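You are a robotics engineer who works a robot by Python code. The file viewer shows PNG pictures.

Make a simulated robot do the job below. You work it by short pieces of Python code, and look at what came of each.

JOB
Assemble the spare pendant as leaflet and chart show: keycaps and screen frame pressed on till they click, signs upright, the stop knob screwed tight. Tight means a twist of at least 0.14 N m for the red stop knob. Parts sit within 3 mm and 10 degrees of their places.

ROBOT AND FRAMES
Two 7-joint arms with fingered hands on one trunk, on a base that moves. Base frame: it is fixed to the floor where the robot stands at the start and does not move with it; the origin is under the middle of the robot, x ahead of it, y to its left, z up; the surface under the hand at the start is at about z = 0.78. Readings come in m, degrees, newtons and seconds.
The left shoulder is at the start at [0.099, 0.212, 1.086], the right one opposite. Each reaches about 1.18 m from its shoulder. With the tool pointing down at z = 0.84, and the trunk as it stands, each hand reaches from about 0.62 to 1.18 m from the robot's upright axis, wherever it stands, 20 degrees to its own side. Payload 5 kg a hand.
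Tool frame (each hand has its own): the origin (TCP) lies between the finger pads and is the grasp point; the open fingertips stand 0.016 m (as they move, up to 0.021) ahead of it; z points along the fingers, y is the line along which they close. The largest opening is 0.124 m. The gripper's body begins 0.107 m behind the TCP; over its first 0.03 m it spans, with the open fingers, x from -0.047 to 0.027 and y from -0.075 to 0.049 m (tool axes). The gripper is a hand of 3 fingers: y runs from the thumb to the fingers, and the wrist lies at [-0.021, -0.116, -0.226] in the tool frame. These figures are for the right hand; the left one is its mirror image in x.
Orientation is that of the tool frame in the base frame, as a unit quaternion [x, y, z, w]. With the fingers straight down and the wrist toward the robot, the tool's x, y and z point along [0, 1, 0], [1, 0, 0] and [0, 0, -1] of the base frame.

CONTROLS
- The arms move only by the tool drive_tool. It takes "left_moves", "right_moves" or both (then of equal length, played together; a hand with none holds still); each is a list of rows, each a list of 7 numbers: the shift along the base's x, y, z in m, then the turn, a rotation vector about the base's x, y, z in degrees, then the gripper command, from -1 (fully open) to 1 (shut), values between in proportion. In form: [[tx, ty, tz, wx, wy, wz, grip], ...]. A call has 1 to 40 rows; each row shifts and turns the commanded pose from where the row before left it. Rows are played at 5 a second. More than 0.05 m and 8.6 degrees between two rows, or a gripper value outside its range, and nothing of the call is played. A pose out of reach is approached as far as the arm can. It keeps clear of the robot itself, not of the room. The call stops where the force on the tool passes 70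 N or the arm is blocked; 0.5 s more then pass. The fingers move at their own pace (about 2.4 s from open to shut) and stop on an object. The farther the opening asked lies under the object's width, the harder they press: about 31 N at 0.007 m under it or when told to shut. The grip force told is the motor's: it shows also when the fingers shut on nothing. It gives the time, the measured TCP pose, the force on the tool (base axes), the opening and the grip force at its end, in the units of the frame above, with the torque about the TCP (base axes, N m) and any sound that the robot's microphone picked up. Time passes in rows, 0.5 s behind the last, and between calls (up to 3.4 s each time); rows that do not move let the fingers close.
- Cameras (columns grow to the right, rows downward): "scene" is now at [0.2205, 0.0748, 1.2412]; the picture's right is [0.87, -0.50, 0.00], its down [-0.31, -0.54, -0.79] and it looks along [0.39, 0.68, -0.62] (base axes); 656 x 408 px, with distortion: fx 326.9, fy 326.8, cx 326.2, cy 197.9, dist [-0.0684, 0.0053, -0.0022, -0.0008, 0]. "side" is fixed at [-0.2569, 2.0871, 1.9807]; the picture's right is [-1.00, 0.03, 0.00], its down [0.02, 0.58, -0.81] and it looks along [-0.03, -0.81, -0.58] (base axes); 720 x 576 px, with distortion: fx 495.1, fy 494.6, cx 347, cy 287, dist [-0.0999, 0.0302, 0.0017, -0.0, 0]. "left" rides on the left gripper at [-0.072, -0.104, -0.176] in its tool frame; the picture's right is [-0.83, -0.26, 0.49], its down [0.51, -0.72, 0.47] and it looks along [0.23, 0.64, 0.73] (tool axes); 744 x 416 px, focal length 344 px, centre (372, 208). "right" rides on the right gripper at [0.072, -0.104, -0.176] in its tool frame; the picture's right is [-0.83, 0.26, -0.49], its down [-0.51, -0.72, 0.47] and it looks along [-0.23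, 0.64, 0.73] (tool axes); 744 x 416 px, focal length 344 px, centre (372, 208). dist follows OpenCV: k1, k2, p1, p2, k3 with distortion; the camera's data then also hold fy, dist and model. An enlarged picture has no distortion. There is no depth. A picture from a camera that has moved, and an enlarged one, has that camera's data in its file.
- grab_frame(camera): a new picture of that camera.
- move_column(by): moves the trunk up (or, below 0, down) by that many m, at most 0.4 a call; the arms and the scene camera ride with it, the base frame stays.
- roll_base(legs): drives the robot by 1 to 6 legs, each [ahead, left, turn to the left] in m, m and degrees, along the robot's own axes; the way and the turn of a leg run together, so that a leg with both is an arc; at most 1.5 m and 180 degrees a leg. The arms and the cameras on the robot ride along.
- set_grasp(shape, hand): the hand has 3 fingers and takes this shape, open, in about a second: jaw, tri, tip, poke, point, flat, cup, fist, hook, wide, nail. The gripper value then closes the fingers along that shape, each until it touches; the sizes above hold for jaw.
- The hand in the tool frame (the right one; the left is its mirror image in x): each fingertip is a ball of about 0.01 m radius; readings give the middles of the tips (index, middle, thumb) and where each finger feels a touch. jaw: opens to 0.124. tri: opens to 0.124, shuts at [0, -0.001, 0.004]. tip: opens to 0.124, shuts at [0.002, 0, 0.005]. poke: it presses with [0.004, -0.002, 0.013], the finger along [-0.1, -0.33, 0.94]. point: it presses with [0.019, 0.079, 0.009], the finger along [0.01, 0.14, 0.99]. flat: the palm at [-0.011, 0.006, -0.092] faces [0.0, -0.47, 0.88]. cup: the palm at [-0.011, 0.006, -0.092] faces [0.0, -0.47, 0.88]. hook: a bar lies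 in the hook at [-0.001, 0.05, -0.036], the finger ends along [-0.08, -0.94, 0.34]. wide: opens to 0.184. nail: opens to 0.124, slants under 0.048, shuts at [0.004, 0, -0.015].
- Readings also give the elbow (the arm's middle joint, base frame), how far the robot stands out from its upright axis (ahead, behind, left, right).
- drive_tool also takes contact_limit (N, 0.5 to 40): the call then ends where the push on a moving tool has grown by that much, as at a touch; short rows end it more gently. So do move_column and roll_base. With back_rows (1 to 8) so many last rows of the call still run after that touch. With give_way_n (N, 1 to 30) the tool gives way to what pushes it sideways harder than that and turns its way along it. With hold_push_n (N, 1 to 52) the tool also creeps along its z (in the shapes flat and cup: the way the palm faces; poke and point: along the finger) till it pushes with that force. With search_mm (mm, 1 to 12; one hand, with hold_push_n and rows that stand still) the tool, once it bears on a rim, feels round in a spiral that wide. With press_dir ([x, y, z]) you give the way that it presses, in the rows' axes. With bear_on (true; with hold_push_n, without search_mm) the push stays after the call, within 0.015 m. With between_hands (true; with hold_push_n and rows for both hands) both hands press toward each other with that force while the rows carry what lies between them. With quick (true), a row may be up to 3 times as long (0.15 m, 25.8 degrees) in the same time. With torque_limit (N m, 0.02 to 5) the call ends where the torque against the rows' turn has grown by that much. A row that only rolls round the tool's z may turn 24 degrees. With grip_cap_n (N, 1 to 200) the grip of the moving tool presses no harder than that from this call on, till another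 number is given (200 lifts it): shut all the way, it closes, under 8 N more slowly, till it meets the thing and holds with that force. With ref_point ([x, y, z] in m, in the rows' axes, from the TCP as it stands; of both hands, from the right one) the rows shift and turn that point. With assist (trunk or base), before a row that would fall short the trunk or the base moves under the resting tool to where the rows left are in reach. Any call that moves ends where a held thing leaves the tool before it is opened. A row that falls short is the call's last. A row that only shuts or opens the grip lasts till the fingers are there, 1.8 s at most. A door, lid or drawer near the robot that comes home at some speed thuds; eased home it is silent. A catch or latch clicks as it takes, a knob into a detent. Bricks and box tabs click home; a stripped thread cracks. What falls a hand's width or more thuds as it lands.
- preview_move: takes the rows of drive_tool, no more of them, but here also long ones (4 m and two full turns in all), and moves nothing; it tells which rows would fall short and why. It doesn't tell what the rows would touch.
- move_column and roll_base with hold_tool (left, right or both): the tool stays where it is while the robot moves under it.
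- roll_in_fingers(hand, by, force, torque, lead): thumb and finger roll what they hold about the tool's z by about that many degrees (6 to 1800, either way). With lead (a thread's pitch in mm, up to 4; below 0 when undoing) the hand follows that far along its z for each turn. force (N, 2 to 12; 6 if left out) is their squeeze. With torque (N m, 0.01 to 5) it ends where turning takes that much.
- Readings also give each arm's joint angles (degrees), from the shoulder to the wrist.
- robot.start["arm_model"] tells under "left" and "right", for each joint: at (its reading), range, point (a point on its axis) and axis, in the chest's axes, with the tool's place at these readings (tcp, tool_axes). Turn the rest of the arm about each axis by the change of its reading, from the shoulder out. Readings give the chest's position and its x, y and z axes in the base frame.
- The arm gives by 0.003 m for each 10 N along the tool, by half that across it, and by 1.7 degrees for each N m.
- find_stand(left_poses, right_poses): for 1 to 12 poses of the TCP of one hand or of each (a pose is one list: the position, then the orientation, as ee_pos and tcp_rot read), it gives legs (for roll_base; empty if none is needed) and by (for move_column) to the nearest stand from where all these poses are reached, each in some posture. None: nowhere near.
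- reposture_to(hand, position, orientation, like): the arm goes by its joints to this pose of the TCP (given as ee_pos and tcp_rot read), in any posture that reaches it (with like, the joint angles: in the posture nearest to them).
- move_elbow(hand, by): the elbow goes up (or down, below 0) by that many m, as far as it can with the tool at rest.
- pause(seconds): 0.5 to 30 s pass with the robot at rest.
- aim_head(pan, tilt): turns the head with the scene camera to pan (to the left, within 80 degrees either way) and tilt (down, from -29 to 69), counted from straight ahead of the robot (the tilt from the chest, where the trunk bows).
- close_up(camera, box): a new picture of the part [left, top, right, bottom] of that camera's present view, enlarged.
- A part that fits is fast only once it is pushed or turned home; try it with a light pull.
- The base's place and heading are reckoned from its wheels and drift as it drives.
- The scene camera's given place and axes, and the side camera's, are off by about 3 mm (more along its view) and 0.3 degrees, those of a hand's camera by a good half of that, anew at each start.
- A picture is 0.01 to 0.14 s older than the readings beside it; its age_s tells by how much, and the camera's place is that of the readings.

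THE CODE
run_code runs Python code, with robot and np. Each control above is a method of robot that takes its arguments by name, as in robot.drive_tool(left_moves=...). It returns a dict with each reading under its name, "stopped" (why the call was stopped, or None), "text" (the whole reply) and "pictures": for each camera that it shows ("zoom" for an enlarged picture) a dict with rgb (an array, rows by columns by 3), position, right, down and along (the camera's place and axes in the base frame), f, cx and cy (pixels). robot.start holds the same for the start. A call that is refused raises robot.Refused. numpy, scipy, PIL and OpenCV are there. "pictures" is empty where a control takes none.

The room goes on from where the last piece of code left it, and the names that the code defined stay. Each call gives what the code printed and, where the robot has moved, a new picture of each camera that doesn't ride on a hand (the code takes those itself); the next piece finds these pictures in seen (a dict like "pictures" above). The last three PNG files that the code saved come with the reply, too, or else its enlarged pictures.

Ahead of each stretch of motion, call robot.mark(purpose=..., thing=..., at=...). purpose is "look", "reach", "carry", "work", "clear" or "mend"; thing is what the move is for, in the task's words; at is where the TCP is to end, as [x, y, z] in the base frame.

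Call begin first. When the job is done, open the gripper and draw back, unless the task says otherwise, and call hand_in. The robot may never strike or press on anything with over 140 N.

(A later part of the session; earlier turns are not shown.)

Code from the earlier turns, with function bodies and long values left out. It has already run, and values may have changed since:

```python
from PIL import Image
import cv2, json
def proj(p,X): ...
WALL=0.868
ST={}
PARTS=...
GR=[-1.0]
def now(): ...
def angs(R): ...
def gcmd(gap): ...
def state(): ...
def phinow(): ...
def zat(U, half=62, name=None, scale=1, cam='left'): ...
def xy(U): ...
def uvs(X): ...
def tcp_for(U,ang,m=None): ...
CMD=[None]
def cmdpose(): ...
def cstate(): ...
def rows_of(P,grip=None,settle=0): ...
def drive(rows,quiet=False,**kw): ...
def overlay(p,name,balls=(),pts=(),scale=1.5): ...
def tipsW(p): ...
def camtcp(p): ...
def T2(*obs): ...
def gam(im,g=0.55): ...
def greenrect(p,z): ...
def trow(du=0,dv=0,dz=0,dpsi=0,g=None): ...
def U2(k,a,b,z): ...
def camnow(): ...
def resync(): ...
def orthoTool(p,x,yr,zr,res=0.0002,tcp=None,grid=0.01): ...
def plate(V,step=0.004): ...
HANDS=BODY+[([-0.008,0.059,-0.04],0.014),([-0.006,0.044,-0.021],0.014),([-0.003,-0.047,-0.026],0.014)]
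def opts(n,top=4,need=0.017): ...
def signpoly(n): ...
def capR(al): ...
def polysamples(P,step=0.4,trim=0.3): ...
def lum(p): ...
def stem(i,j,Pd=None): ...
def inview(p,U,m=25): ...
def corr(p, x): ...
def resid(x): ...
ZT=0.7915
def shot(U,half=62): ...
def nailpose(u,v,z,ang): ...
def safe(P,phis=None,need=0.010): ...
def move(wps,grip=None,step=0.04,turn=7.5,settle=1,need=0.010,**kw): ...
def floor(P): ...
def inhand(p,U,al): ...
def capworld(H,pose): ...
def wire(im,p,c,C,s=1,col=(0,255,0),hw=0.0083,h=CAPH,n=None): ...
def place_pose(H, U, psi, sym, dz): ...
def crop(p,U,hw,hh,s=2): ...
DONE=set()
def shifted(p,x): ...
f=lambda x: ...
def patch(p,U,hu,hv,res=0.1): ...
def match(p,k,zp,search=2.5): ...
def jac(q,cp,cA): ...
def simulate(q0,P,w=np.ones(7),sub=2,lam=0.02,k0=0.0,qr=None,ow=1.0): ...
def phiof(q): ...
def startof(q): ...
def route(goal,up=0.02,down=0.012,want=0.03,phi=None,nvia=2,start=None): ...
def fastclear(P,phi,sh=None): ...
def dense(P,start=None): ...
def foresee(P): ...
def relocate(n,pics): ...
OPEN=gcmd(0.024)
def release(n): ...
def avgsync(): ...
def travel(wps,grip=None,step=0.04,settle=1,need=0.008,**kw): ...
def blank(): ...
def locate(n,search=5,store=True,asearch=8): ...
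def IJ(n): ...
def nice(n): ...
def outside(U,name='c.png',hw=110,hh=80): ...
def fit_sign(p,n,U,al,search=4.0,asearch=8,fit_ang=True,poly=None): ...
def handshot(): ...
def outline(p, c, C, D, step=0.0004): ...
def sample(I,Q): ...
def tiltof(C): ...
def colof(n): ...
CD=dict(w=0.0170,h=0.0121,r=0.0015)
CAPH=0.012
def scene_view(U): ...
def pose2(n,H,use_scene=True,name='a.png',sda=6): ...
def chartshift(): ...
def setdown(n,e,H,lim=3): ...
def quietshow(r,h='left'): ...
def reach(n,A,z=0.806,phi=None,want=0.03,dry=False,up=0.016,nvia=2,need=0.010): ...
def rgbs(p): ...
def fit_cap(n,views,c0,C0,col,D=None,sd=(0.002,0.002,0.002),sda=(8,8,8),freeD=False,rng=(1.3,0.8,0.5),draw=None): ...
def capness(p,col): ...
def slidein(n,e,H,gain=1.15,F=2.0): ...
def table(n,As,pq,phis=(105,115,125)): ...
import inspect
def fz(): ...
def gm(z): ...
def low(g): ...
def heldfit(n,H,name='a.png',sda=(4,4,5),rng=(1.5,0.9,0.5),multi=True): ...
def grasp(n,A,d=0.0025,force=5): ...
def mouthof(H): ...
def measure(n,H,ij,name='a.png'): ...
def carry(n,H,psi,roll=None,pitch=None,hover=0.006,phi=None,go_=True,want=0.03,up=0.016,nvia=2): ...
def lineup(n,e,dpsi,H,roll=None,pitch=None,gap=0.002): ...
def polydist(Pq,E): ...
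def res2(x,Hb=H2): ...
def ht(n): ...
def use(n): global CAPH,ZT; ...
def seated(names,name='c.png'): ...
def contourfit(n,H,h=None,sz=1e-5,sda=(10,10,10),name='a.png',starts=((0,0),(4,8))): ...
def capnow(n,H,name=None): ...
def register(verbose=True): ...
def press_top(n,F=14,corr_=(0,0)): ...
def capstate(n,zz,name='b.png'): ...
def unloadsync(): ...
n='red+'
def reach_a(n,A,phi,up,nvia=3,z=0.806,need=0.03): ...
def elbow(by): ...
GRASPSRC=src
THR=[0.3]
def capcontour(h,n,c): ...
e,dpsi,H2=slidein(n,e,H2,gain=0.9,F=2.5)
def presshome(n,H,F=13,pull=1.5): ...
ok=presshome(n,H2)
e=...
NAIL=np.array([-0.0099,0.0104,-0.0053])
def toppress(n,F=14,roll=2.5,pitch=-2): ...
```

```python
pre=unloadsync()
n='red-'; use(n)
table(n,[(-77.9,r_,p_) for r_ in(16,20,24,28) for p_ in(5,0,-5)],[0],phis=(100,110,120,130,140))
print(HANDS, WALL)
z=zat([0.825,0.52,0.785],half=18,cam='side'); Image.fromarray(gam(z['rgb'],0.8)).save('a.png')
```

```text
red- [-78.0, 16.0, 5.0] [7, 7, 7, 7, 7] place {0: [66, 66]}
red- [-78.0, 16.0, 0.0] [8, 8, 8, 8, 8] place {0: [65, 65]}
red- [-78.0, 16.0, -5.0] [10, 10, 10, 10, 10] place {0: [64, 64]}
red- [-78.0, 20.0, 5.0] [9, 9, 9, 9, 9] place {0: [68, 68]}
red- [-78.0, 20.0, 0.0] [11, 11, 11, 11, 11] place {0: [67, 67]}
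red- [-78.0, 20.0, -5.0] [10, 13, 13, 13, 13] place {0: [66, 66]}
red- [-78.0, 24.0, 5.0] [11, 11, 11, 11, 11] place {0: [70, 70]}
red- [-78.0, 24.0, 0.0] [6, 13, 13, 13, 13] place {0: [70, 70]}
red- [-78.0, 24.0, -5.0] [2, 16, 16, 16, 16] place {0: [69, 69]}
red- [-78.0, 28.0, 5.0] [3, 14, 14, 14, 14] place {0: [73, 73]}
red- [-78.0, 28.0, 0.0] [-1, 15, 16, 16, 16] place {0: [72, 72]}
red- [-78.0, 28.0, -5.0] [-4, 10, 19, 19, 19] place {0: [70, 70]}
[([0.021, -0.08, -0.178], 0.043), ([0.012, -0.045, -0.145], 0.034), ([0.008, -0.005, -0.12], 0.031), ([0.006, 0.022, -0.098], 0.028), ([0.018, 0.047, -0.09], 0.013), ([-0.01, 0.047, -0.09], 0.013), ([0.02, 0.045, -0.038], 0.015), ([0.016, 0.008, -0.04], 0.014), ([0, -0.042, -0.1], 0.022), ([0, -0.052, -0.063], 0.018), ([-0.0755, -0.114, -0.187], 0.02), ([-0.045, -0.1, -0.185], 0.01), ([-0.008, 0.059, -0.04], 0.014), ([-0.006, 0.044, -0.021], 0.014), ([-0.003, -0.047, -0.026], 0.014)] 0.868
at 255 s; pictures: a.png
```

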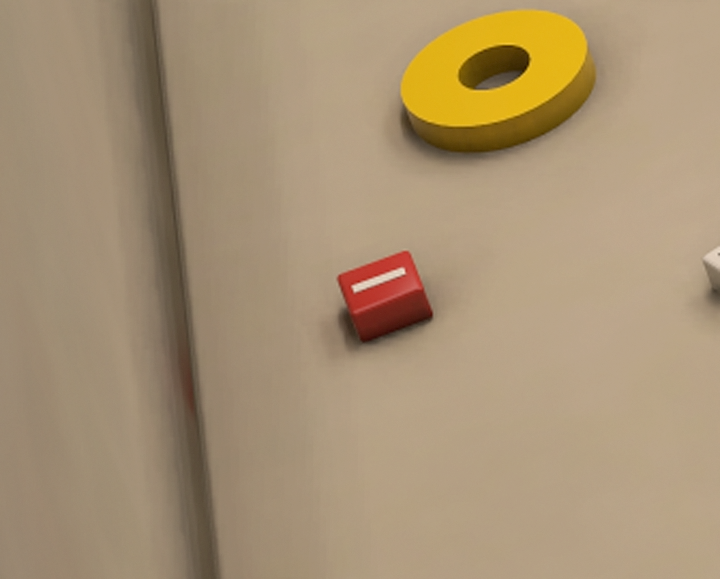

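```python
PSIOFF=[5]
GRASPSRC=GRASPSRC.replace("A[0]+=(al+5-A[0]+45)%90-45","A[0]+=(al+PSIOFF[0]-A[0]+45)%90-45"); exec(GRASPSRC)
table(n,[(-86,r_,p_) for r_ in(14,17,20) for p_ in(0,-3)],[0],phis=(95,100,110,120,130))
A=(-86,17,-1)
P,k=reach_a(n,A,115,0.016+pre); foresee(P)
```

```text
red- [-86, 14, 0] [13, 13, 13, 13, 13] place {0: [64, 64]}
red- [-86, 14, -3] [14, 14, 14, 14, 14] place {0: [63, 63]}
red- [-86, 17, 0] [15, 15, 15, 15, 15] place {0: [65, 65]}
red- [-86, 17, -3] [16, 16, 16, 16, 16] place {0: [65, 65]}
red- [-86, 20, 0] [15, 17, 17, 17, 17] place {0: [67, 67]}
red- [-86, 20, -3] [13, 18, 18, 18, 18] place {0: [67, 67]}
[[0.613, 0.305, 0.88, -16.055, 6.971, -1.808], [0.703, 0.378, 0.898, -42.652, 8.319, -1.539], [0.772, 0.488, 0.838, -85.666, 12.92, -1.269]] [78. 79. 74. 58. 41. 33. 43. 59. 50. 42. 35. 34. 38. 28. 30. 16. 16.] 13 [78. 79. 74. 58. 41. 33. 43. 59. 50. 42. 35. 34. 43. 67. 42. 16. 16.]
rows 17 phi now 91 sim [ 91  95  99 103 110 111 108 107 106] clear mm [78 79 74 58 41 33 43 59 50 42 35 34 36 26 29 16 16] min 16 q end [  86   54 -100   68  136  -43 -107]
at 255 s; pictures: none, as the robot has not moved
```

```python
robot.mark(purpose='reach',thing=nice(n),at=[float(x) for x in xy([*PARTS[n][:2],0.783])])
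rows=rows_of(P,[GR[0]]*2+[OPEN]*(len(P)-2),2); print(robot.preview_move(left_moves=rows)['text'][:200])
r=drive(rows)
o,p=locate(n,4,False,asearch=6); Image.fromarray(gam(p['rgb'],0.7)).save('a.png')
z=zat([0.835,0.50,0.84],half=36,cam='side'); Image.fromarray(gam(z['rgb'],0.8)).save('b.png')
seated(['red+'])
```

```text
every row is in reach
left fingertips at the last pose, as now bent (base frame): [[0.552, 0.79, 0.814], [0.547, 0.811, 0.859], [0.538, 0.82, 0.816]]
t 258.9  [0.8321 0.5165 0.8013] F [ 0.6  0.3 -0.1] gap 0.0241 gf 0.0
   angs [-86.4  17.   -0.5] err [ 1.9 -2.  -0.2] q [84, 54, -97, 68, 133, -43, -105] phi 105 [0.053, 0.438, 0.011]
red- [827.9 516.6  97.1] score [0.99 1.  ]
  seated red+ [ 0.03 -0.14] deg 1.3 score 0.94
at 259 s; pictures: scene, side, a.png, b.png, c.png
```

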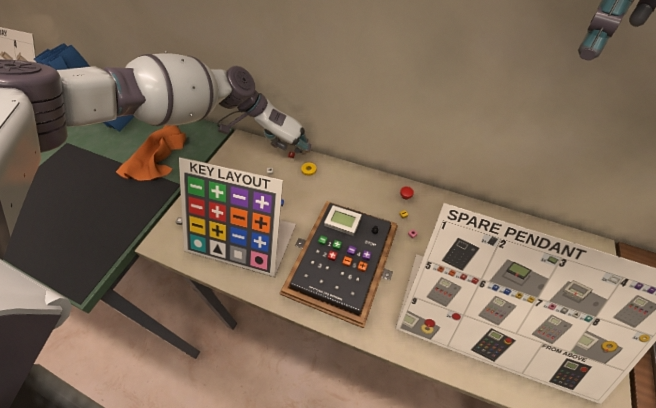

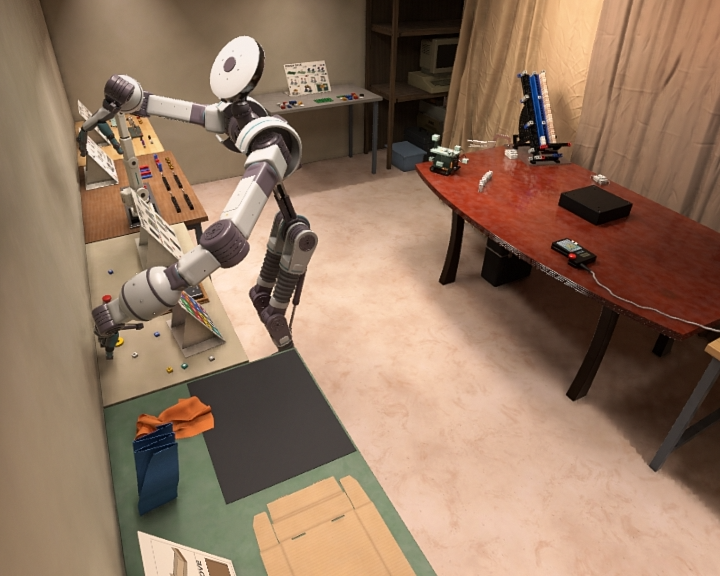

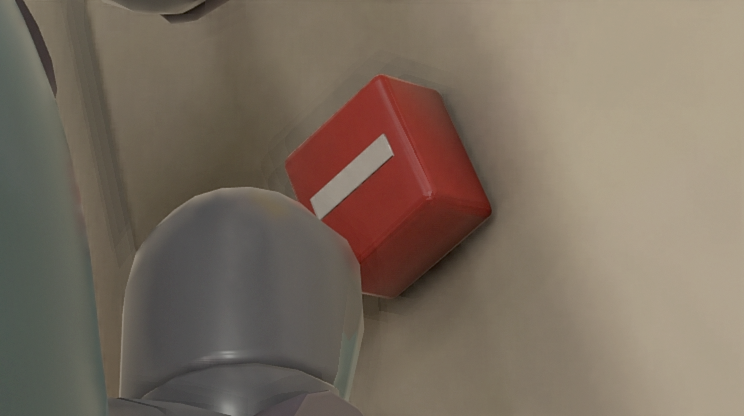

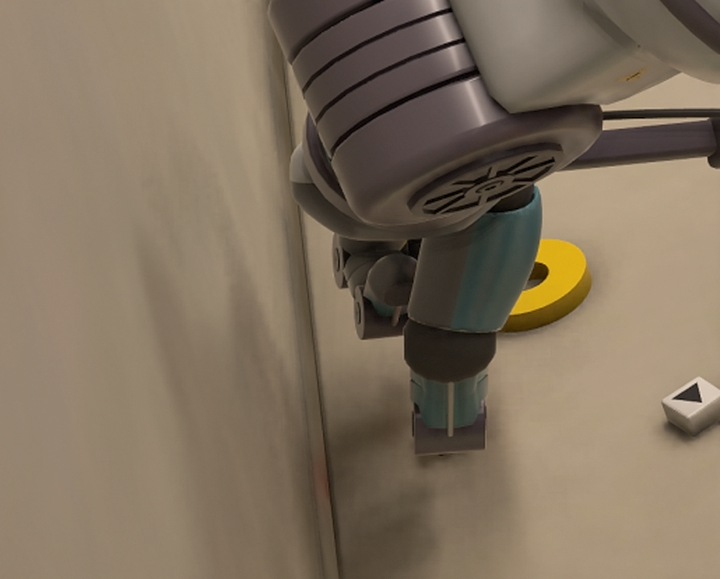

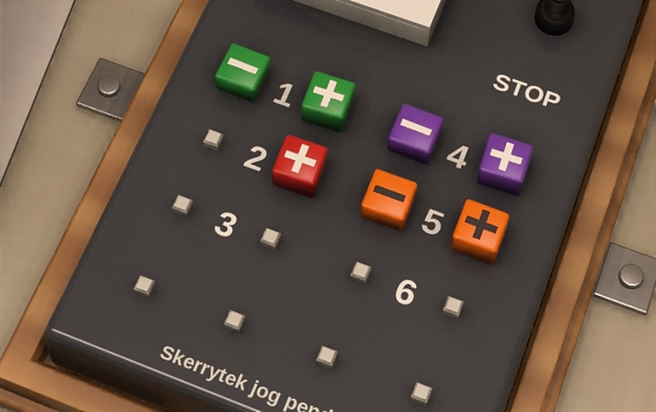

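```python
PSIOFF[0]=-2; THR[0]=0.25
H=grasp(n,A,0.0022); PSIOFF[0]=5; print(np.round(angs(capR(0)@H[1].T),1),ST['left_touch'])
w=carry(n,H,0,roll=8,pitch=0,phi=100,go_=False,nvia=3)
```

```text
red- [827.9 516.6  97.1] score [0.99 1.  ]
t 259.8  [0.829  0.5169 0.7825] F [ 0.1  0.2 -0.2] gap 0.0241 gf 0.1
red- [826.7 517.1  97. ] score [0.99 1.  ]
  off mm [ 1.6 -0.6  0.4] tool [1.6 0.8 0.1]
t 261.3  [0.829  0.5168 0.7827] F [0.  0.  0.4] gap 0.0105 gf 4.6
  held [-2.  -2.2 -7.8] [np.float64(94.0), np.float64(0.5)] (106, 23, 0.11, 0.32) z samples [782.5 782.5 782.7 782.7]
[-179.1   16.7   -0.7] [[-0.0025, 0.0076, -0.0082], None, [0.0001, -0.0095, -0.0083]]
[[0.769, 0.481, 0.841, -81.01, 13.515, -0.618], [0.707, 0.397, 0.892, -44.226, 10.667, -0.412], [0.624, 0.324, 0.88, -18.729, 10.713, -0.206]] [0.5411 0.3086 0.8309 1.1289 8.     0.    ]
rows 16 phi now 105 sim [104 106 108 112 106 101  97  95] clear mm [16 36 54 40 29 31 38 46 48 32 30 43 57 63 60 62] min 16 q end [  79   56 -107  134   13  -82   92]
at 261 s; pictures: scene, side, a.png
```

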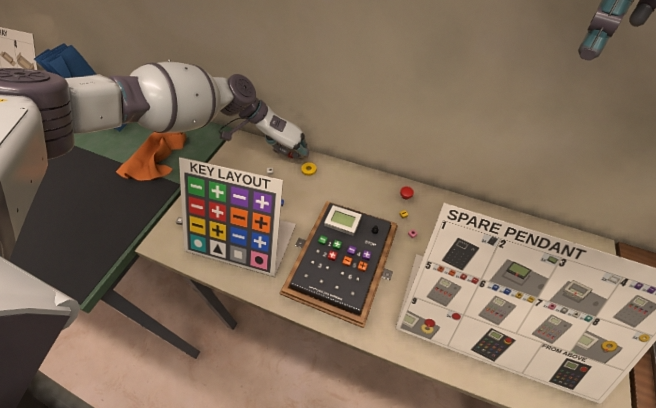

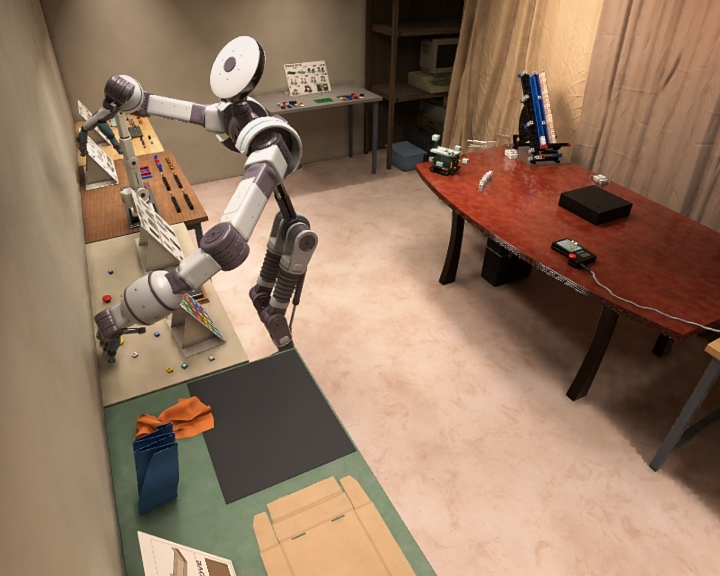

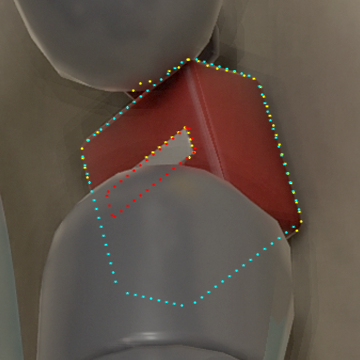

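```python
THR[0]=0.14
e,dpsi,H2=carry(n,H,0,roll=8,pitch=0,phi=100,nvia=3); print(ST['left_touch'])
```

```text
[[0.769, 0.481, 0.841, -81.01, 13.515, -0.618], [0.707, 0.397, 0.892, -44.226, 10.667, -0.412], [0.624, 0.324, 0.88, -18.729, 10.713, -0.206]] [0.5411 0.3086 0.8309 1.1289 8.     0.    ]
rows 16 phi now 105 sim [104 106 108 112 106 101  97  95] clear mm [16 36 54 40 29 31 38 46 48 32 30 43 57 63 60 62] min 16 q end [  79   56 -107  134   13  -82   92]
t 265.2  [0.54   0.3087 0.8316] F [ 0.2 -0.6 -0.8] gap 0.0098 gf 3.4
   angs [1.  8.  0.1] err [-1.1  0.1  0.7] q [76, 56, -104, 133, 12, -82, 90] phi 93 [0.06, 0.157, 0.256]
cap [ 538.2  307.2  839.1 -178.1] tilt 1.2 in hand [-3.1 -2.6 -7.8] (103, 38, 0.13, 1.53) marks 21 | mouth to stem mm [  1.95   0.17 -15.84] turn -1.7 level at [8.1 1.2]
[[0.0001, 0.007, -0.0066], None, [0.0024, -0.0098, -0.0056]]
at 265 s; pictures: scene, side, a.png
```

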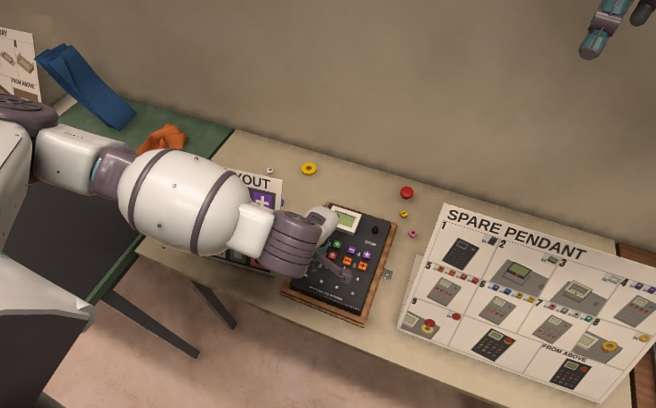

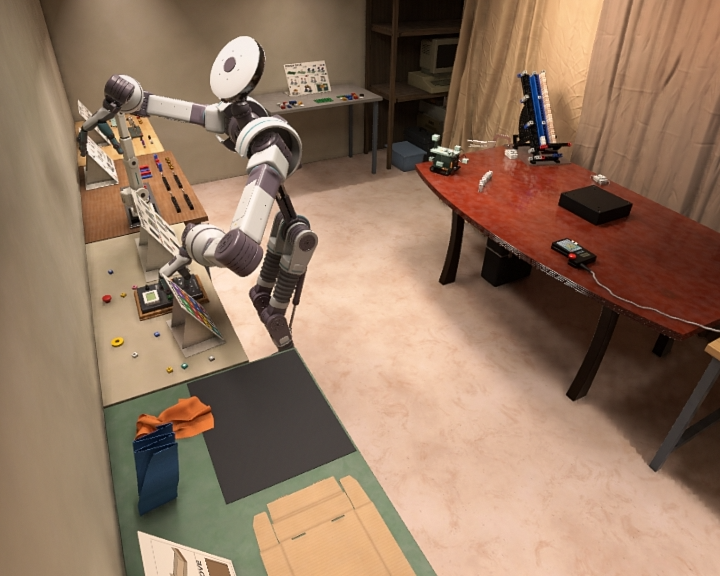

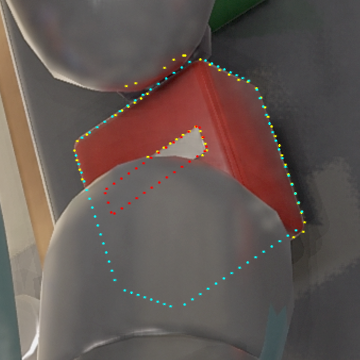

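```python
_cc=inspect.getsource(capcontour).replace("def capcontour(h,n,c):","def capcontour(h,n,c):").replace("I=capness(h,colof(n));","I=capness(h,colof(n))*h.get('keep',1);"); exec(_cc)
_cf=contourfit
def contourfit(n,H,h=None,name='a.png',**kw):
    h=h or handshot(); h.pop('keep',None); H1,h,q=_cf(n,H,h,name=None,**kw); t,R=h['raw']; c=t+R@H1[0]; C=R@H1[1]; s_=h['f']/((c-h['position'])@h['along'])
    S,N=outline(h,c,C,CD,0.001); Q=proj(h,c+S@C.T)+N*(CD['r']+0.0007)*s_; m=np.zeros(h['rgb'].shape[:2],np.uint8); cv2.fillConvexPoly(m,cv2.convexHull(np.round(Q).astype(np.int32)),1)
    q0=proj(h,c); m[:,int(q0[0]+0.007*s_):]=1; h['keep']=m; kw['starts']=((0,0),)
    return _cf(n,H1,h,name=name,**kw)
e,dpsi,H2=measure(n,H2,IJ(n),'b.png')
e,dpsi,H2=lineup(n,e,dpsi,H2,gap=0.002)
def setdown(n,e,H,lim=2.5,drift=(0,0.0007)):
    assert np.hypot(e[0],e[1])<0.002
    gap=-e[2]-CAPH; k=int(max(gap-0.001,0)/0.001)+8
    r=drive([trow(e[0]*0.9-drift[0],e[1]*0.9-drift[1],-0.0003)]+[trow(dz=-0.001)]*k,contact_limit=lim,quiet=True)
    return measure(n,H,IJ(n))
if np.hypot(e[0],e[1])<0.0016: e,dpsi,H2=setdown(n,e,H2)
```

```text
cap [ 538.2  307.3  839.1 -178.1] tilt 1.8 in hand [-3.1 -2.6 -7.8] (106, 25, 0.11, 0.66) marks 21 | mouth to stem mm [  1.86   0.21 -15.85] turn -1.7 level at [8.4 1.8]
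t 266.1  [0.5413 0.3108 0.8264] F [-0.1  0.  -0.2] gap 0.0099 gf 3.4
cap [ 537.8  306.2  833.  -179.4] tilt 1.9 in hand [-3.1 -2.6 -7.8] (107, 28, 0.11, 0.64) marks 23 | mouth to stem mm [  0.12  -0.43 -11.64] turn -0.4 level at [8.2 1.9]
t 267.7 stopped in row 5 (left hand): the force on the tool changed  [0.5415 0.31   0.8228] F [-0.1  0.8  0.8] gap 0.0096 gf 3.4
cap [ 540.4  306.5  831.1 -179.1] tilt 1.7 in hand [-3.1 -2.6 -7.8] (120, 26, 0.09, 0.21) marks 20 | mouth to stem mm [ 0.45  0.46 -8.64] turn -0.7 level at [6.4 0.1]
at 268 s; pictures: scene, side, b.png, a.png
```

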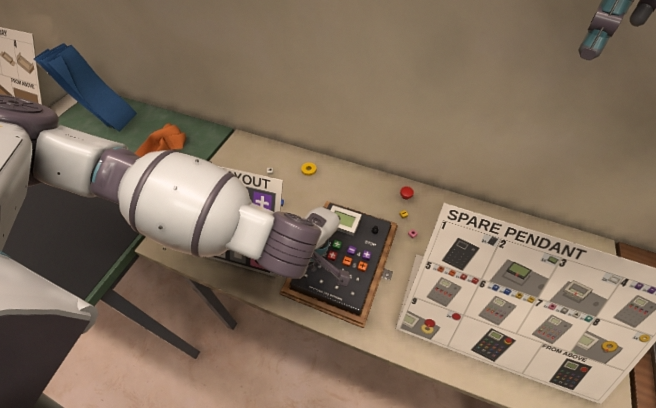

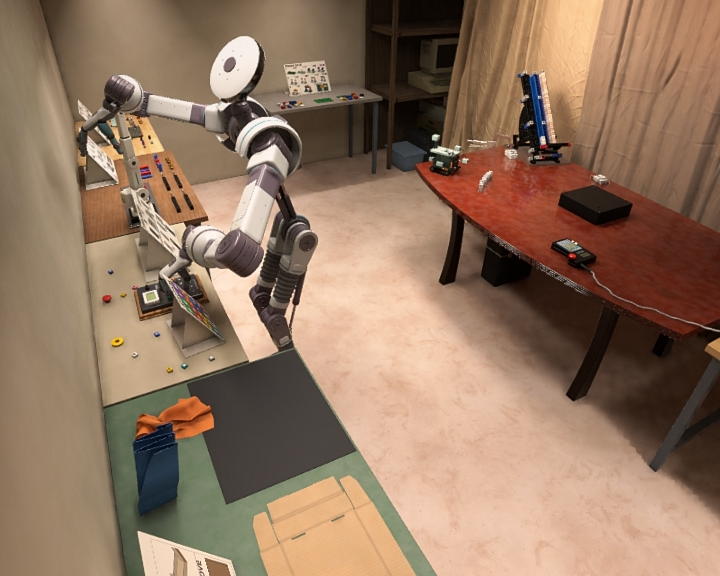

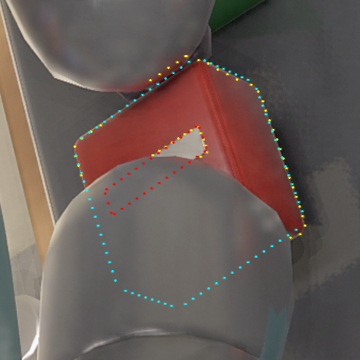

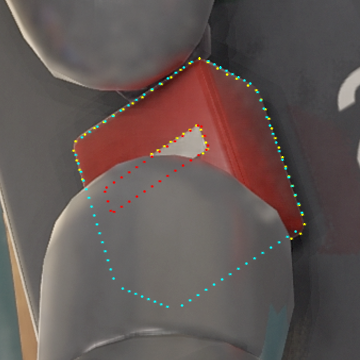

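```python
print(toppress(n)); capstate(n,ht(n)-0.004,'a.png')
```

```text
t 269.2  [0.5301 0.3147 0.8287] F [0.2 0.1 0.3] gap 0.0122 gf 0.0
  nail rel stem [ 0.3 -0.5 10.8]
t 271.0  [0.5302 0.3169 0.8236] F [ 1.5  2.9 12.8] gap 0.0127 gf 0.1 heard: snap
  touch [-0.0111, 0.0098, -0.0058] rel stem [-0.2 -0.8  6.1] mean force [0.23, 3.32, 12.81]
True
  cap normal deg [-0.4  0.2] [143, 65] mouth depth if on axis -4.95 left over [ 0.11 -0.18]
at 271 s; pictures: scene, side, a.png
```

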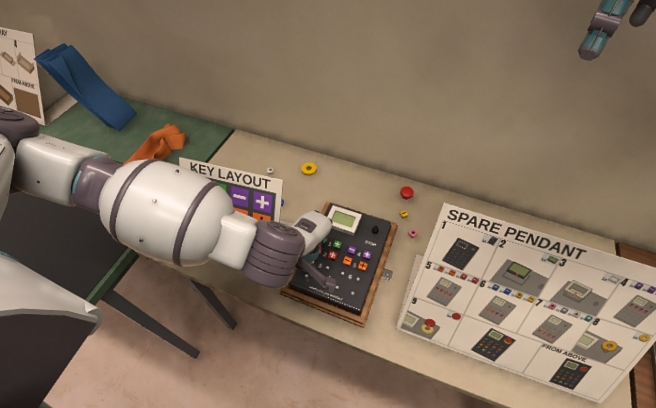

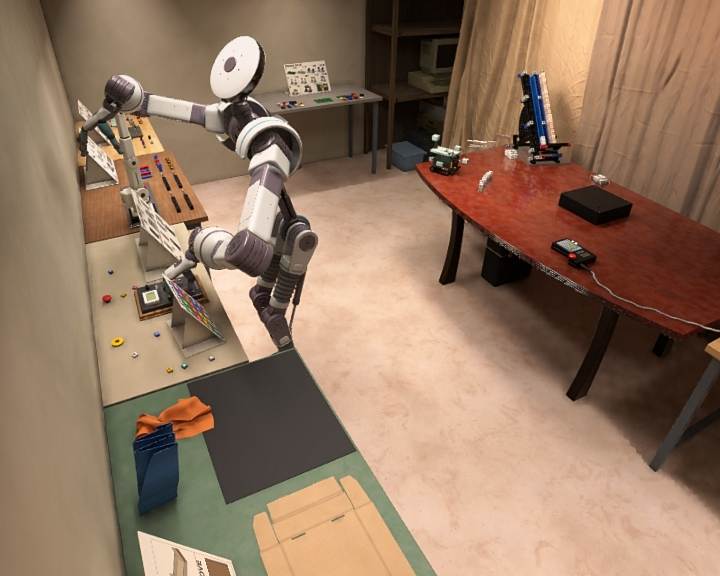

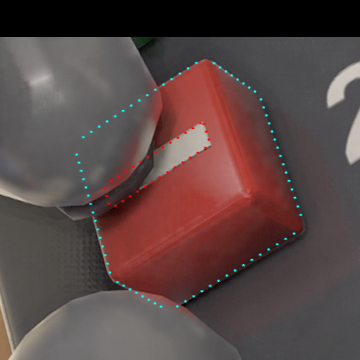

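```python
pre=unloadsync()
n='blue+'; use(n)
table(n,[(-61,r_,p_) for r_ in(-3,0,4) for p_ in(0,3)],[-90],phis=(90,100,110,120))
A=(-61,0,3)
P,k=reach_a(n,A,100,0.016+pre); foresee(P)
```

```text
blue+ [-61, -3, 0] [35, 35, 35, 35] place {-90: [33, 33]}
blue+ [-61, -3, 3] [33, 33, 33, 33] place {-90: [34, 34]}
blue+ [-61, 0, 0] [27, 30, 32, 34] place {-90: [36, 36]}
blue+ [-61, 0, 3] [26, 30, 33, 35] place {-90: [34, 34]}
blue+ [-61, 4, 0] [16, 19, 22, 24] place {-90: [35, 35]}
blue+ [-61, 4, 3] [15, 19, 23, 26] place {-90: [34, 34]}
[[0.591, 0.224, 0.874, -17.381, 4.01, -1.212], [0.655, 0.137, 0.878, -32.429, 2.055, 0.192], [0.743, 0.06, 0.892, -58.706, -4.081, 1.596]] [ 47.  71.  90. 110.  80.  58.  44.  45.  38.  35.  36.  34.  35.  38.  34.  30.] 16 [ 47.  71.  90. 110.  80.  58.  44.  45.  38.  35.  36.  34.  35.  38.  36.  35.]
rows 16 phi now 95 sim [ 95  92  91  92  97 101 101 101] clear mm [ 47  71  90 110  80  58  44  45  38  35  36  34  35  38  34  30] min 30 q end [  92   11 -110   75   76  -32   11]
at 271 s; pictures: none, as the robot has not moved
```

```python
def goto(n,P):
    robot.mark(purpose='reach',thing=nice(n),at=[float(x) for x in xy([*PARTS[n][:2],0.784])])
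    rows=rows_of(P,[GR[0]]*2+[OPEN]*(len(P)-2),2); t=robot.preview_move(left_moves=rows)['text']; assert 'every row' in t,t
    r=drive(rows); o,p=locate(n,5,False,asearch=8); Image.fromarray(gam(p['rgb'],0.7)).save('a.png'); return o
o=goto(n,P); seated(['red-'])
```

```text
t 274.9  [ 0.78   -0.0608  0.8034] F [ 0.1  0.4 -0.4] gap 0.0217 gf 0.0
   angs [-61.1   0.5   3.7] err [-1.1  0.2  3.3] q [91, 11, -108, 75, 73, -33, 11] phi 99 [0.129, 0.042, 0.034]
blue+ [776.9 -59.9  23.9] score [0.47 0.45]
  seated red- [-0.07 -0.12] deg -1.5 score 0.95
at 275 s; pictures: scene, side, a.png, c.png
```

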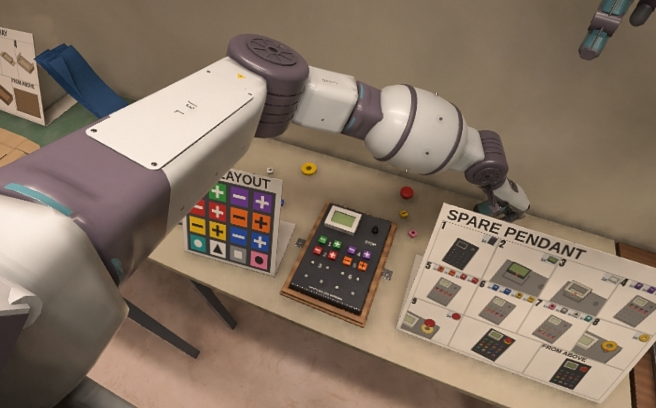

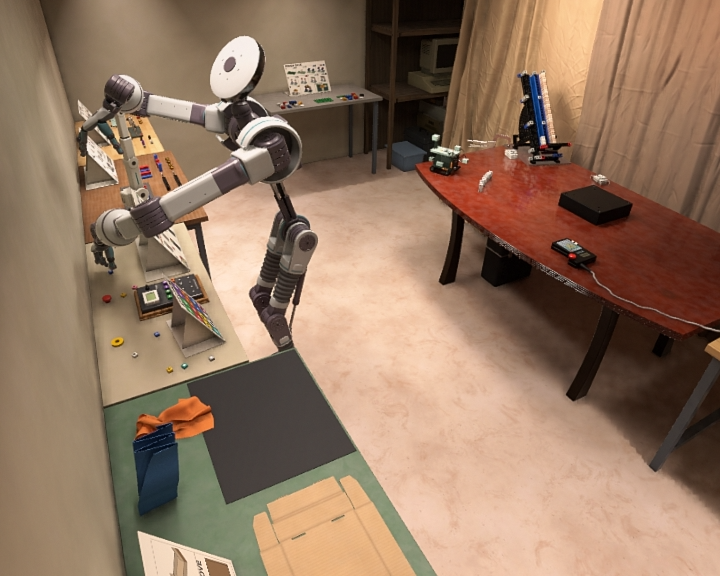

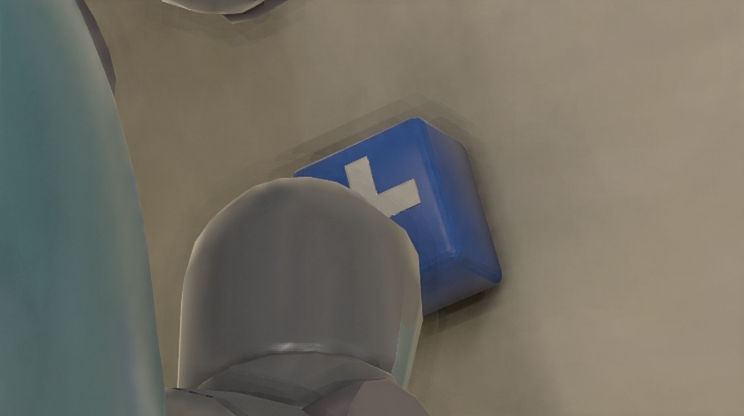

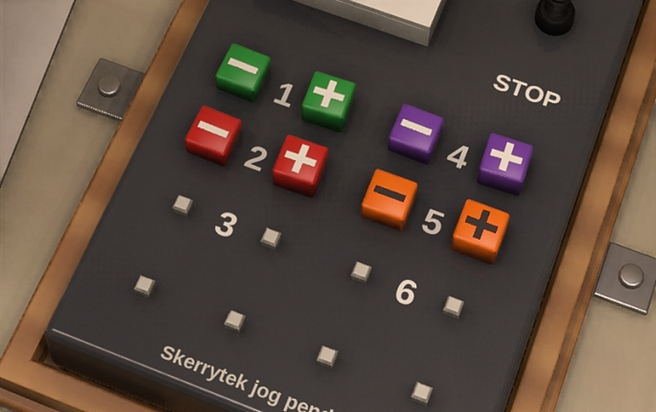

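```python
THR[0]=0.2
H=grasp(n,A,0.0026); print(np.round(angs(capR(0)@H[1].T),1),ST['left_touch'])
w=carry(n,H,-90,roll=0,pitch=3,phi=100,go_=False,nvia=3)
```

```text
blue+ [776.9 -59.9  23.8] score [0.47 0.45]
t 275.9  [ 0.7817 -0.0599  0.7808] F [ 0.6 -0.3 -0.6] gap 0.0217 gf 0.1
blue+ [776.6 -58.8  24. ] score [0.98 0.94]
  off mm [-0.4 -0.   2.8] tool [-0.3 -0.3 -2.8]
t 276.3  [ 0.7796 -0.0568  0.7824] F [-0.1  0.2  0.2] gap 0.0217 gf 0.1
blue+ [776.7 -60.2  24. ] score [0.98 0.98]
  off mm [ 0.3 -1.3  0.7] tool [-0.4  1.3 -0.7]
t 277.6  [ 0.7794 -0.0569  0.7824] F [ 0.  -0.   0.2] gap 0.0113 gf 5.4
  held [-4.8 -2.  -9. ] [np.float64(32.1), np.float64(7.0)] (114, 78, 0.14, 0.51) z samples [781.8 783.  782.1 782.4 782.1 782.4]
[-93.1  -7.    3.3] [[-0.0003, 0.0066, -0.007], None, [-0.0005, -0.0103, -0.0076]]
[[0.733, 0.022, 0.844, -81.481, -1.904, 3.176], [0.662, 0.083, 0.859, -84.146, -0.651, 3.118], [0.592, 0.176, 0.863, -86.283, -0.723, 3.059]] [  0.5132   0.1954   0.8311 -92.8643   0.       3.    ]
rows 14 phi now 99 sim [ 99  98  97  99 100 101 102] clear mm [32 43 37 31 30 44 34 35 42 34 28 29 33 33] min 27 q end [  92   50 -114  121   79  -34  -25]
at 278 s; pictures: scene, side, a.png
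```

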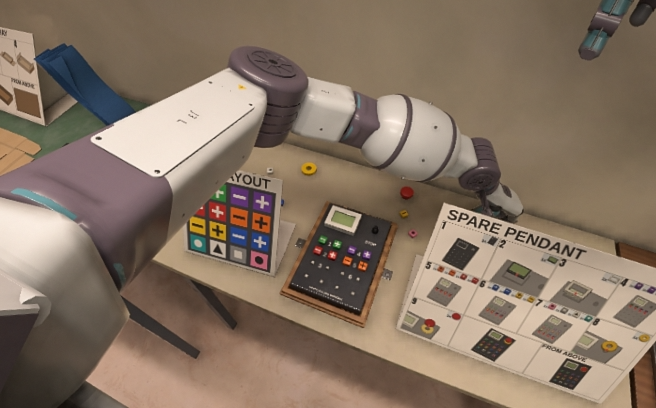

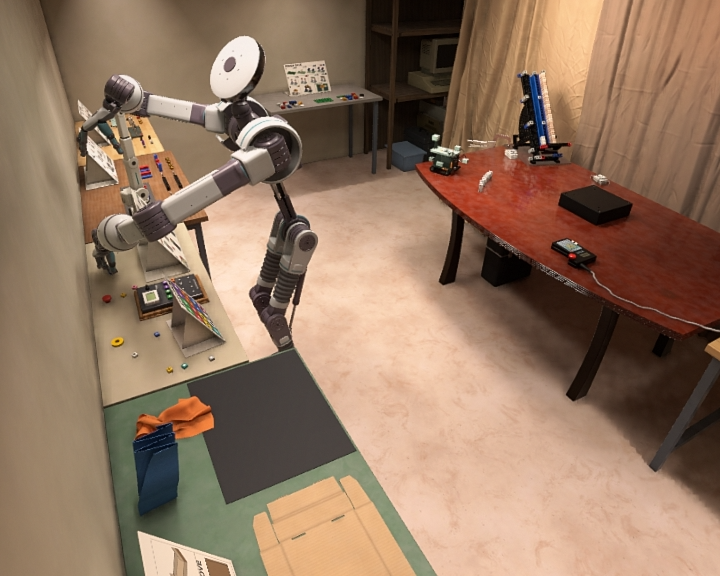

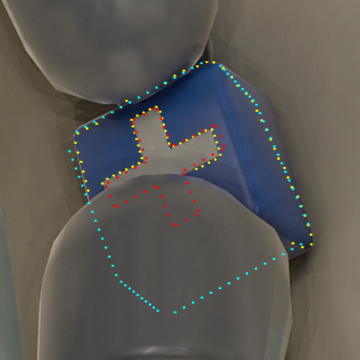

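```python
t,R=camnow(); H=(np.array([-0.0040,-0.0025,-0.0089]),R.T@capR(24.5)); H,h0,cnt=heldfit(n,H,'b.png',sda=(1,1,4),multi=False); print(np.round(H[0]*1000,1),cnt,np.round(angs(capR(0)@H[1].T),1))
THR[0]=0.1
e,dpsi,H2=carry(n,H,-90,roll=0,pitch=3,phi=100,nvia=3); print(ST['left_touch'])
```

```text
[-4.3 -1.9 -8.9] [108, 86] [-86.8  -0.    4.9]
[[0.726, 0.028, 0.845, -81.842, -2.273, 3.176], [0.658, 0.081, 0.858, -80.576, -0.528, 3.118], [0.593, 0.173, 0.864, -81.373, -0.866, 3.059]] [  0.5131   0.1959   0.8312 -86.5378   0.       3.    ]
rows 14 phi now 99 sim [ 99  98  97 100 101 102 103] clear mm [32 43 37 30 29 39 33 33 39 35 28 29 33 33] min 27 q end [  93   51 -115  122   71  -33  -13]
t 281.1  [0.5127 0.1952 0.8329] F [ 0.2 -0.5 -0.1] gap 0.0108 gf 4.8
   angs [-86.5  -0.1   2.9] err [-0.4 -0.7  1.7] q [92, 50, -114, 122, 71, -33, -13] phi 103 [0.062, 0.031, 0.269]
cap [506.4 196.9 840.2  -1.3] tilt 5.0 in hand [-4.7 -2.9 -8.9] (110, 69, 0.05, 0.44) marks 8 | mouth to stem mm [  1.67   2.36 -19.25] turn 1.5 level at [-4.6  5.5]
[[0.0001, 0.0069, -0.0059], None, [0.0018, -0.0095, -0.0071]]
at 281 s; pictures: scene, side, b.png, a.png
```

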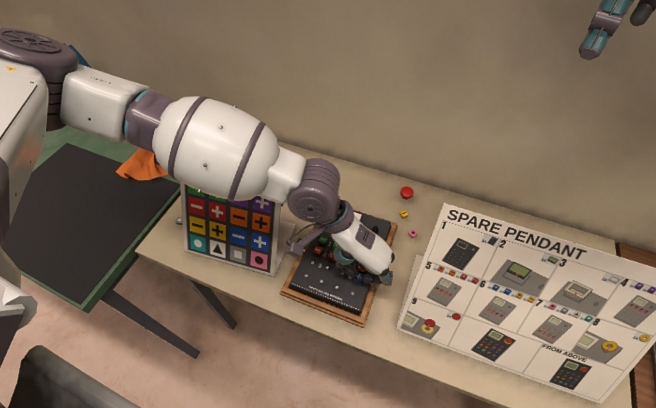

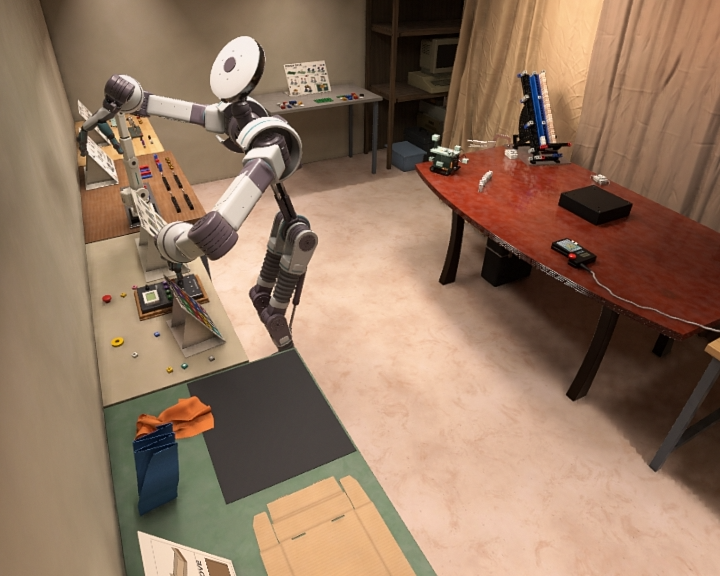

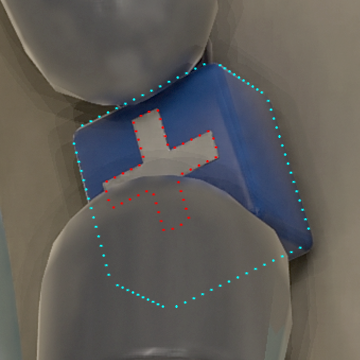

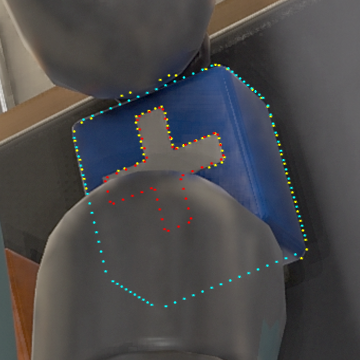

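```python
Hx,h0,cnt=heldfit(n,H2,'b.png',multi=False,rng=(1,0.6,0.45)); print(np.round(Hx[0]*1000,1),cnt,np.round(angs(capR(0)@Hx[1].T),1),np.round(mouthof(Hx)*1000,1),np.round(mouthof(H2)*1000,1))
e,dpsi,H2=lineup(n,e,dpsi,H2,roll=-3,pitch=4.5,gap=0.002)
if np.hypot(e[0],e[1])<0.0016: e,dpsi,H2=setdown(n,e,H2,drift=(0,0.0004))
```

```text
[-4.7 -2.9 -8.9] [101, 82] [-84.2  -5.3   6. ] [-3.5 -1.6  3. ] [-3.8 -1.8  3.1]
t 282.0  [0.5154 0.1974 0.8262] F [-0.2  0.  -0.3] gap 0.0108 gf 4.7
cap [510.4 198.8 836.7   0.7] tilt 2.8 in hand [-4.9 -2.9 -8.9] (115, 68, 0.05, 0.61) marks 9 | mouth to stem mm [ -1.27  -0.   -13.66] turn -0.5 level at [-5.3  6. ]
t 284.1 stopped in row 8 (left hand): the force on the tool changed  [0.5137 0.1968 0.8209] F [-0.1  0.1  0.9] gap 0.011 gf 5.1
cap [509.2 198.9 831.2   0.6] tilt 1.6 in hand [-4.6 -2.7 -8.9] (118, 70, 0.06, 0.56) marks 9 | mouth to stem mm [-0.1   0.53 -8.35] turn -0.4 level at [-2.8  5.5]
at 284 s; pictures: scene, side, b.png, a.png
```

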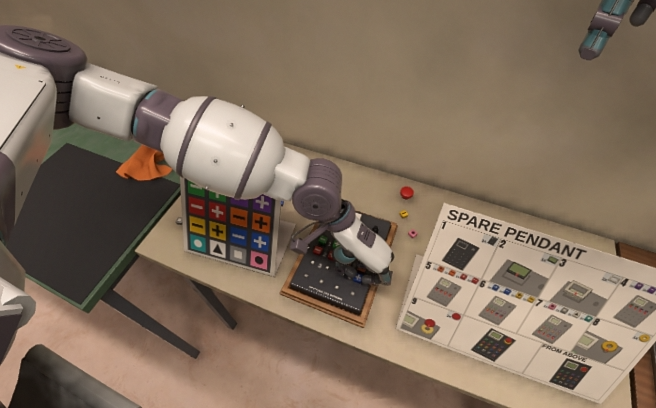

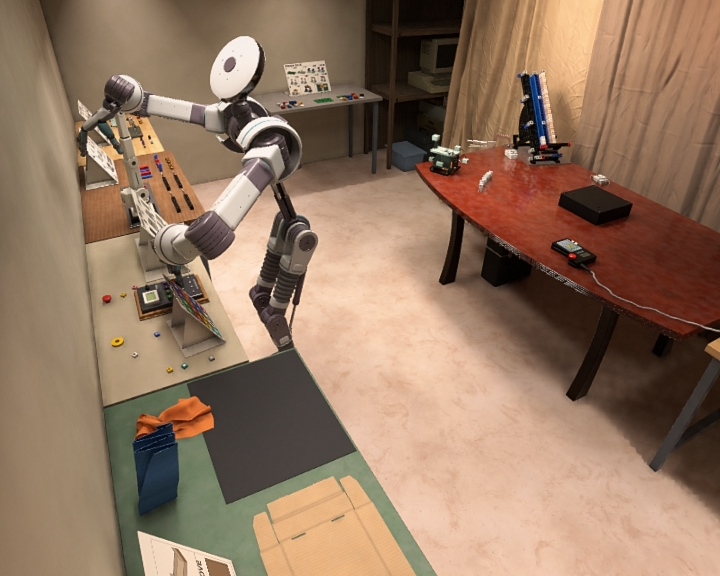

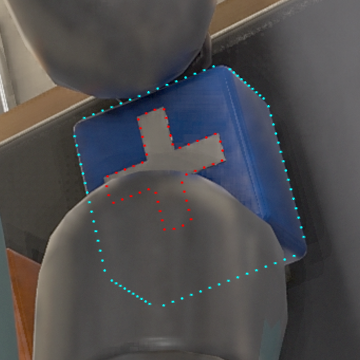

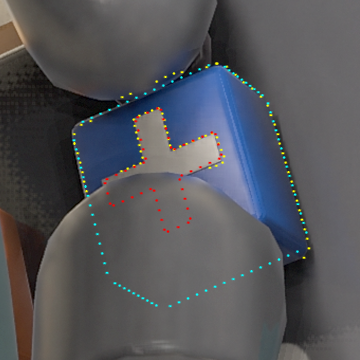

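```python
ok=presshome(n,H2); print(ok)
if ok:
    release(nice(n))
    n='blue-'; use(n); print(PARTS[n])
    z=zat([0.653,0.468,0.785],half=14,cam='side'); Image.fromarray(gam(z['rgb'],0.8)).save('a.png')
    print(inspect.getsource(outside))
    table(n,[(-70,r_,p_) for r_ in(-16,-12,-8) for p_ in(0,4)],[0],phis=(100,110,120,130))
```

```text
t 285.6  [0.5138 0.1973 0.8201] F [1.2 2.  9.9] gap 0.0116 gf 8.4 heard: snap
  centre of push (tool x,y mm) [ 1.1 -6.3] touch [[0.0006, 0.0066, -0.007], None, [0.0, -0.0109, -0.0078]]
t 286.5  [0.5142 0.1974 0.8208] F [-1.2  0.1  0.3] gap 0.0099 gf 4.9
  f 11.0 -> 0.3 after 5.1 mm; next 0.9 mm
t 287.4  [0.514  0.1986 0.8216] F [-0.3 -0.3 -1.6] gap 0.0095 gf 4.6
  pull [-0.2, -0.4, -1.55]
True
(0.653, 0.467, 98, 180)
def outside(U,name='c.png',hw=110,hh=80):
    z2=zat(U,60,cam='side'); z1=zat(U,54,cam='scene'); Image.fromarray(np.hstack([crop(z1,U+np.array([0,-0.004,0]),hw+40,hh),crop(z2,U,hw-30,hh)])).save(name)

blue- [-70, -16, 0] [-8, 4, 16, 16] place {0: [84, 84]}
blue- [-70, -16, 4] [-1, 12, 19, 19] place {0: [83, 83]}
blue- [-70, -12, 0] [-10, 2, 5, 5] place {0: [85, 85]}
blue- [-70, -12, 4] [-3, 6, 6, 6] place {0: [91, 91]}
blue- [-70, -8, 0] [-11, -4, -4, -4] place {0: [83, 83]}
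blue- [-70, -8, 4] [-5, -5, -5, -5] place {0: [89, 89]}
at 289 s; pictures: scene, side, a.png
```

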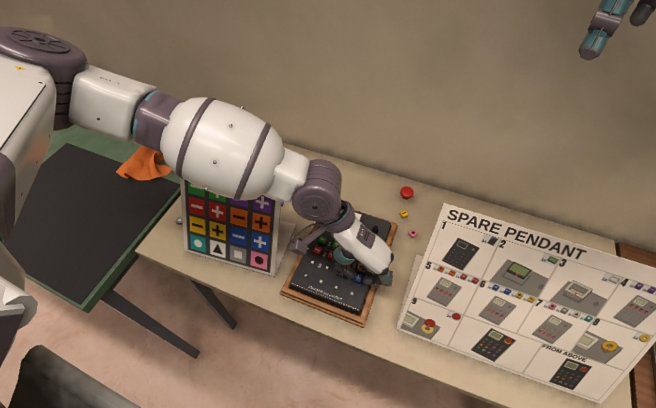

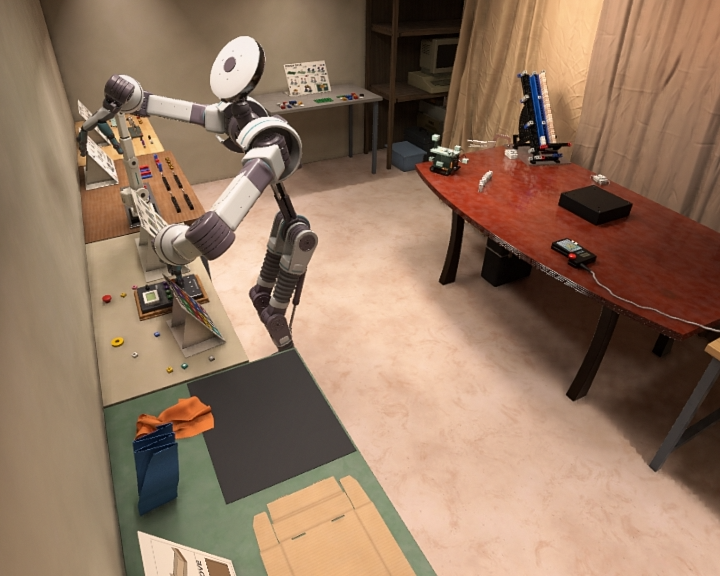

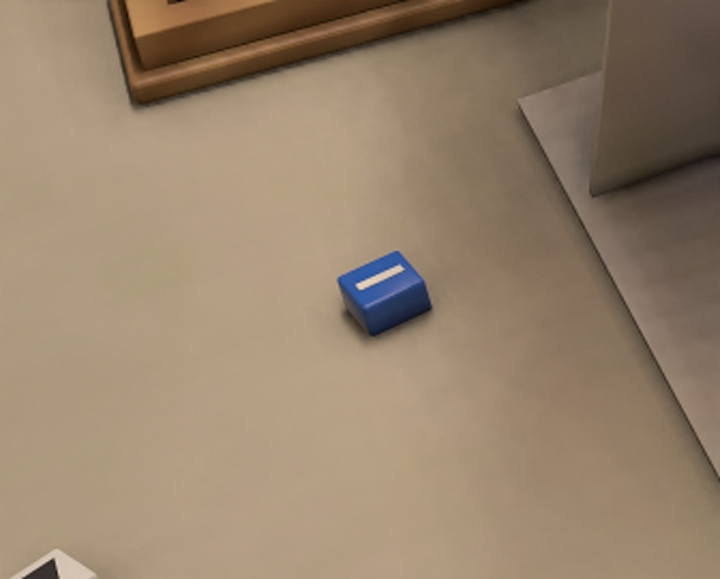

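```python
o=fit_sign(z,n,np.array([0.653,0.468,ZT]),102,search=6,asearch=12) if 'asearch' in inspect.signature(fit_sign).parameters else fit_sign(z,n,np.array([0.653,0.468,ZT]),102,search=6); print(np.round(o,4))
PARTS[n]=(0.653,0.468,float(o[2]),180)
for ps in(-78,-70,-64,-160,-152):
    out=[]
    for r_ in(-24,-20,-16,-8,0,8):
        out.append([[int(1000*fastclear(np.array([nailpose(0.653,0.468,0.787,(ps,r_,p_))]),ph)[0]) for ph in(110,125,140)] for p_ in(0,5)])
    print(ps,out)
```

```text
[  0.6477   0.4711 106.3162   0.9497   1.       0.2807]
-78 [[[7, 29, 53], [16, 40, 55]], [[8, 31, 44], [16, 41, 46]], [[9, 30, 32], [18, 33, 33]], [[5, 9, 9], [7, 7, 7]], [[-9, -9, -9], [-12, -12, -12]], [[-15, -15, -15], [-13, -13, -13]]]
-70 [[[1, 24, 41], [9, 33, 47]], [[4, 23, 29], [12, 34, 34]], [[2, 17, 17], [13, 20, 20]], [[-2, -2, -2], [-4, -4, -4]], [[-18, -18, -18], [-18, -18, -18]], [[-7, -7, -18], [-4, -4, -8]]]
-64 [[[0, 17, 31], [6, 29, 37]], [[-1, 15, 18], [8, 25, 25]], [[-3, 7, 7], [7, 12, 12]], [[-12, -12, -12], [-10, -10, -10]], [[-13, -13, -13], [-13, -13, -13]], [[-12, -14, -31], [-8, -5, -18]]]
-160 [[[-5, -5, -5], [-10, -10, -10]], [[-6, -6, -6], [-10, -10, -10]], [[-8, -8, -8], [-11, -11, -11]], [[-9, -9, -9], [-11, -11, -11]], [[-6, -6, -6], [-7, -7, -7]], [[-2, -2, -2], [-3, -3, -3]]]
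-152 [[[1, 1, 1], [-2, -2, -2]], [[0, 0, 0], [-3, -3, -3]], [[-2, -2, -2], [-5, -5, -5]], [[-5, -5, -5], [-9, -9, -9]], [[-8, -8, -8], [-10, -10, -10]], [[-9, -9, -9], [-11, -11, -11]]]
at 289 s; pictures: none, as the robot has not moved
```

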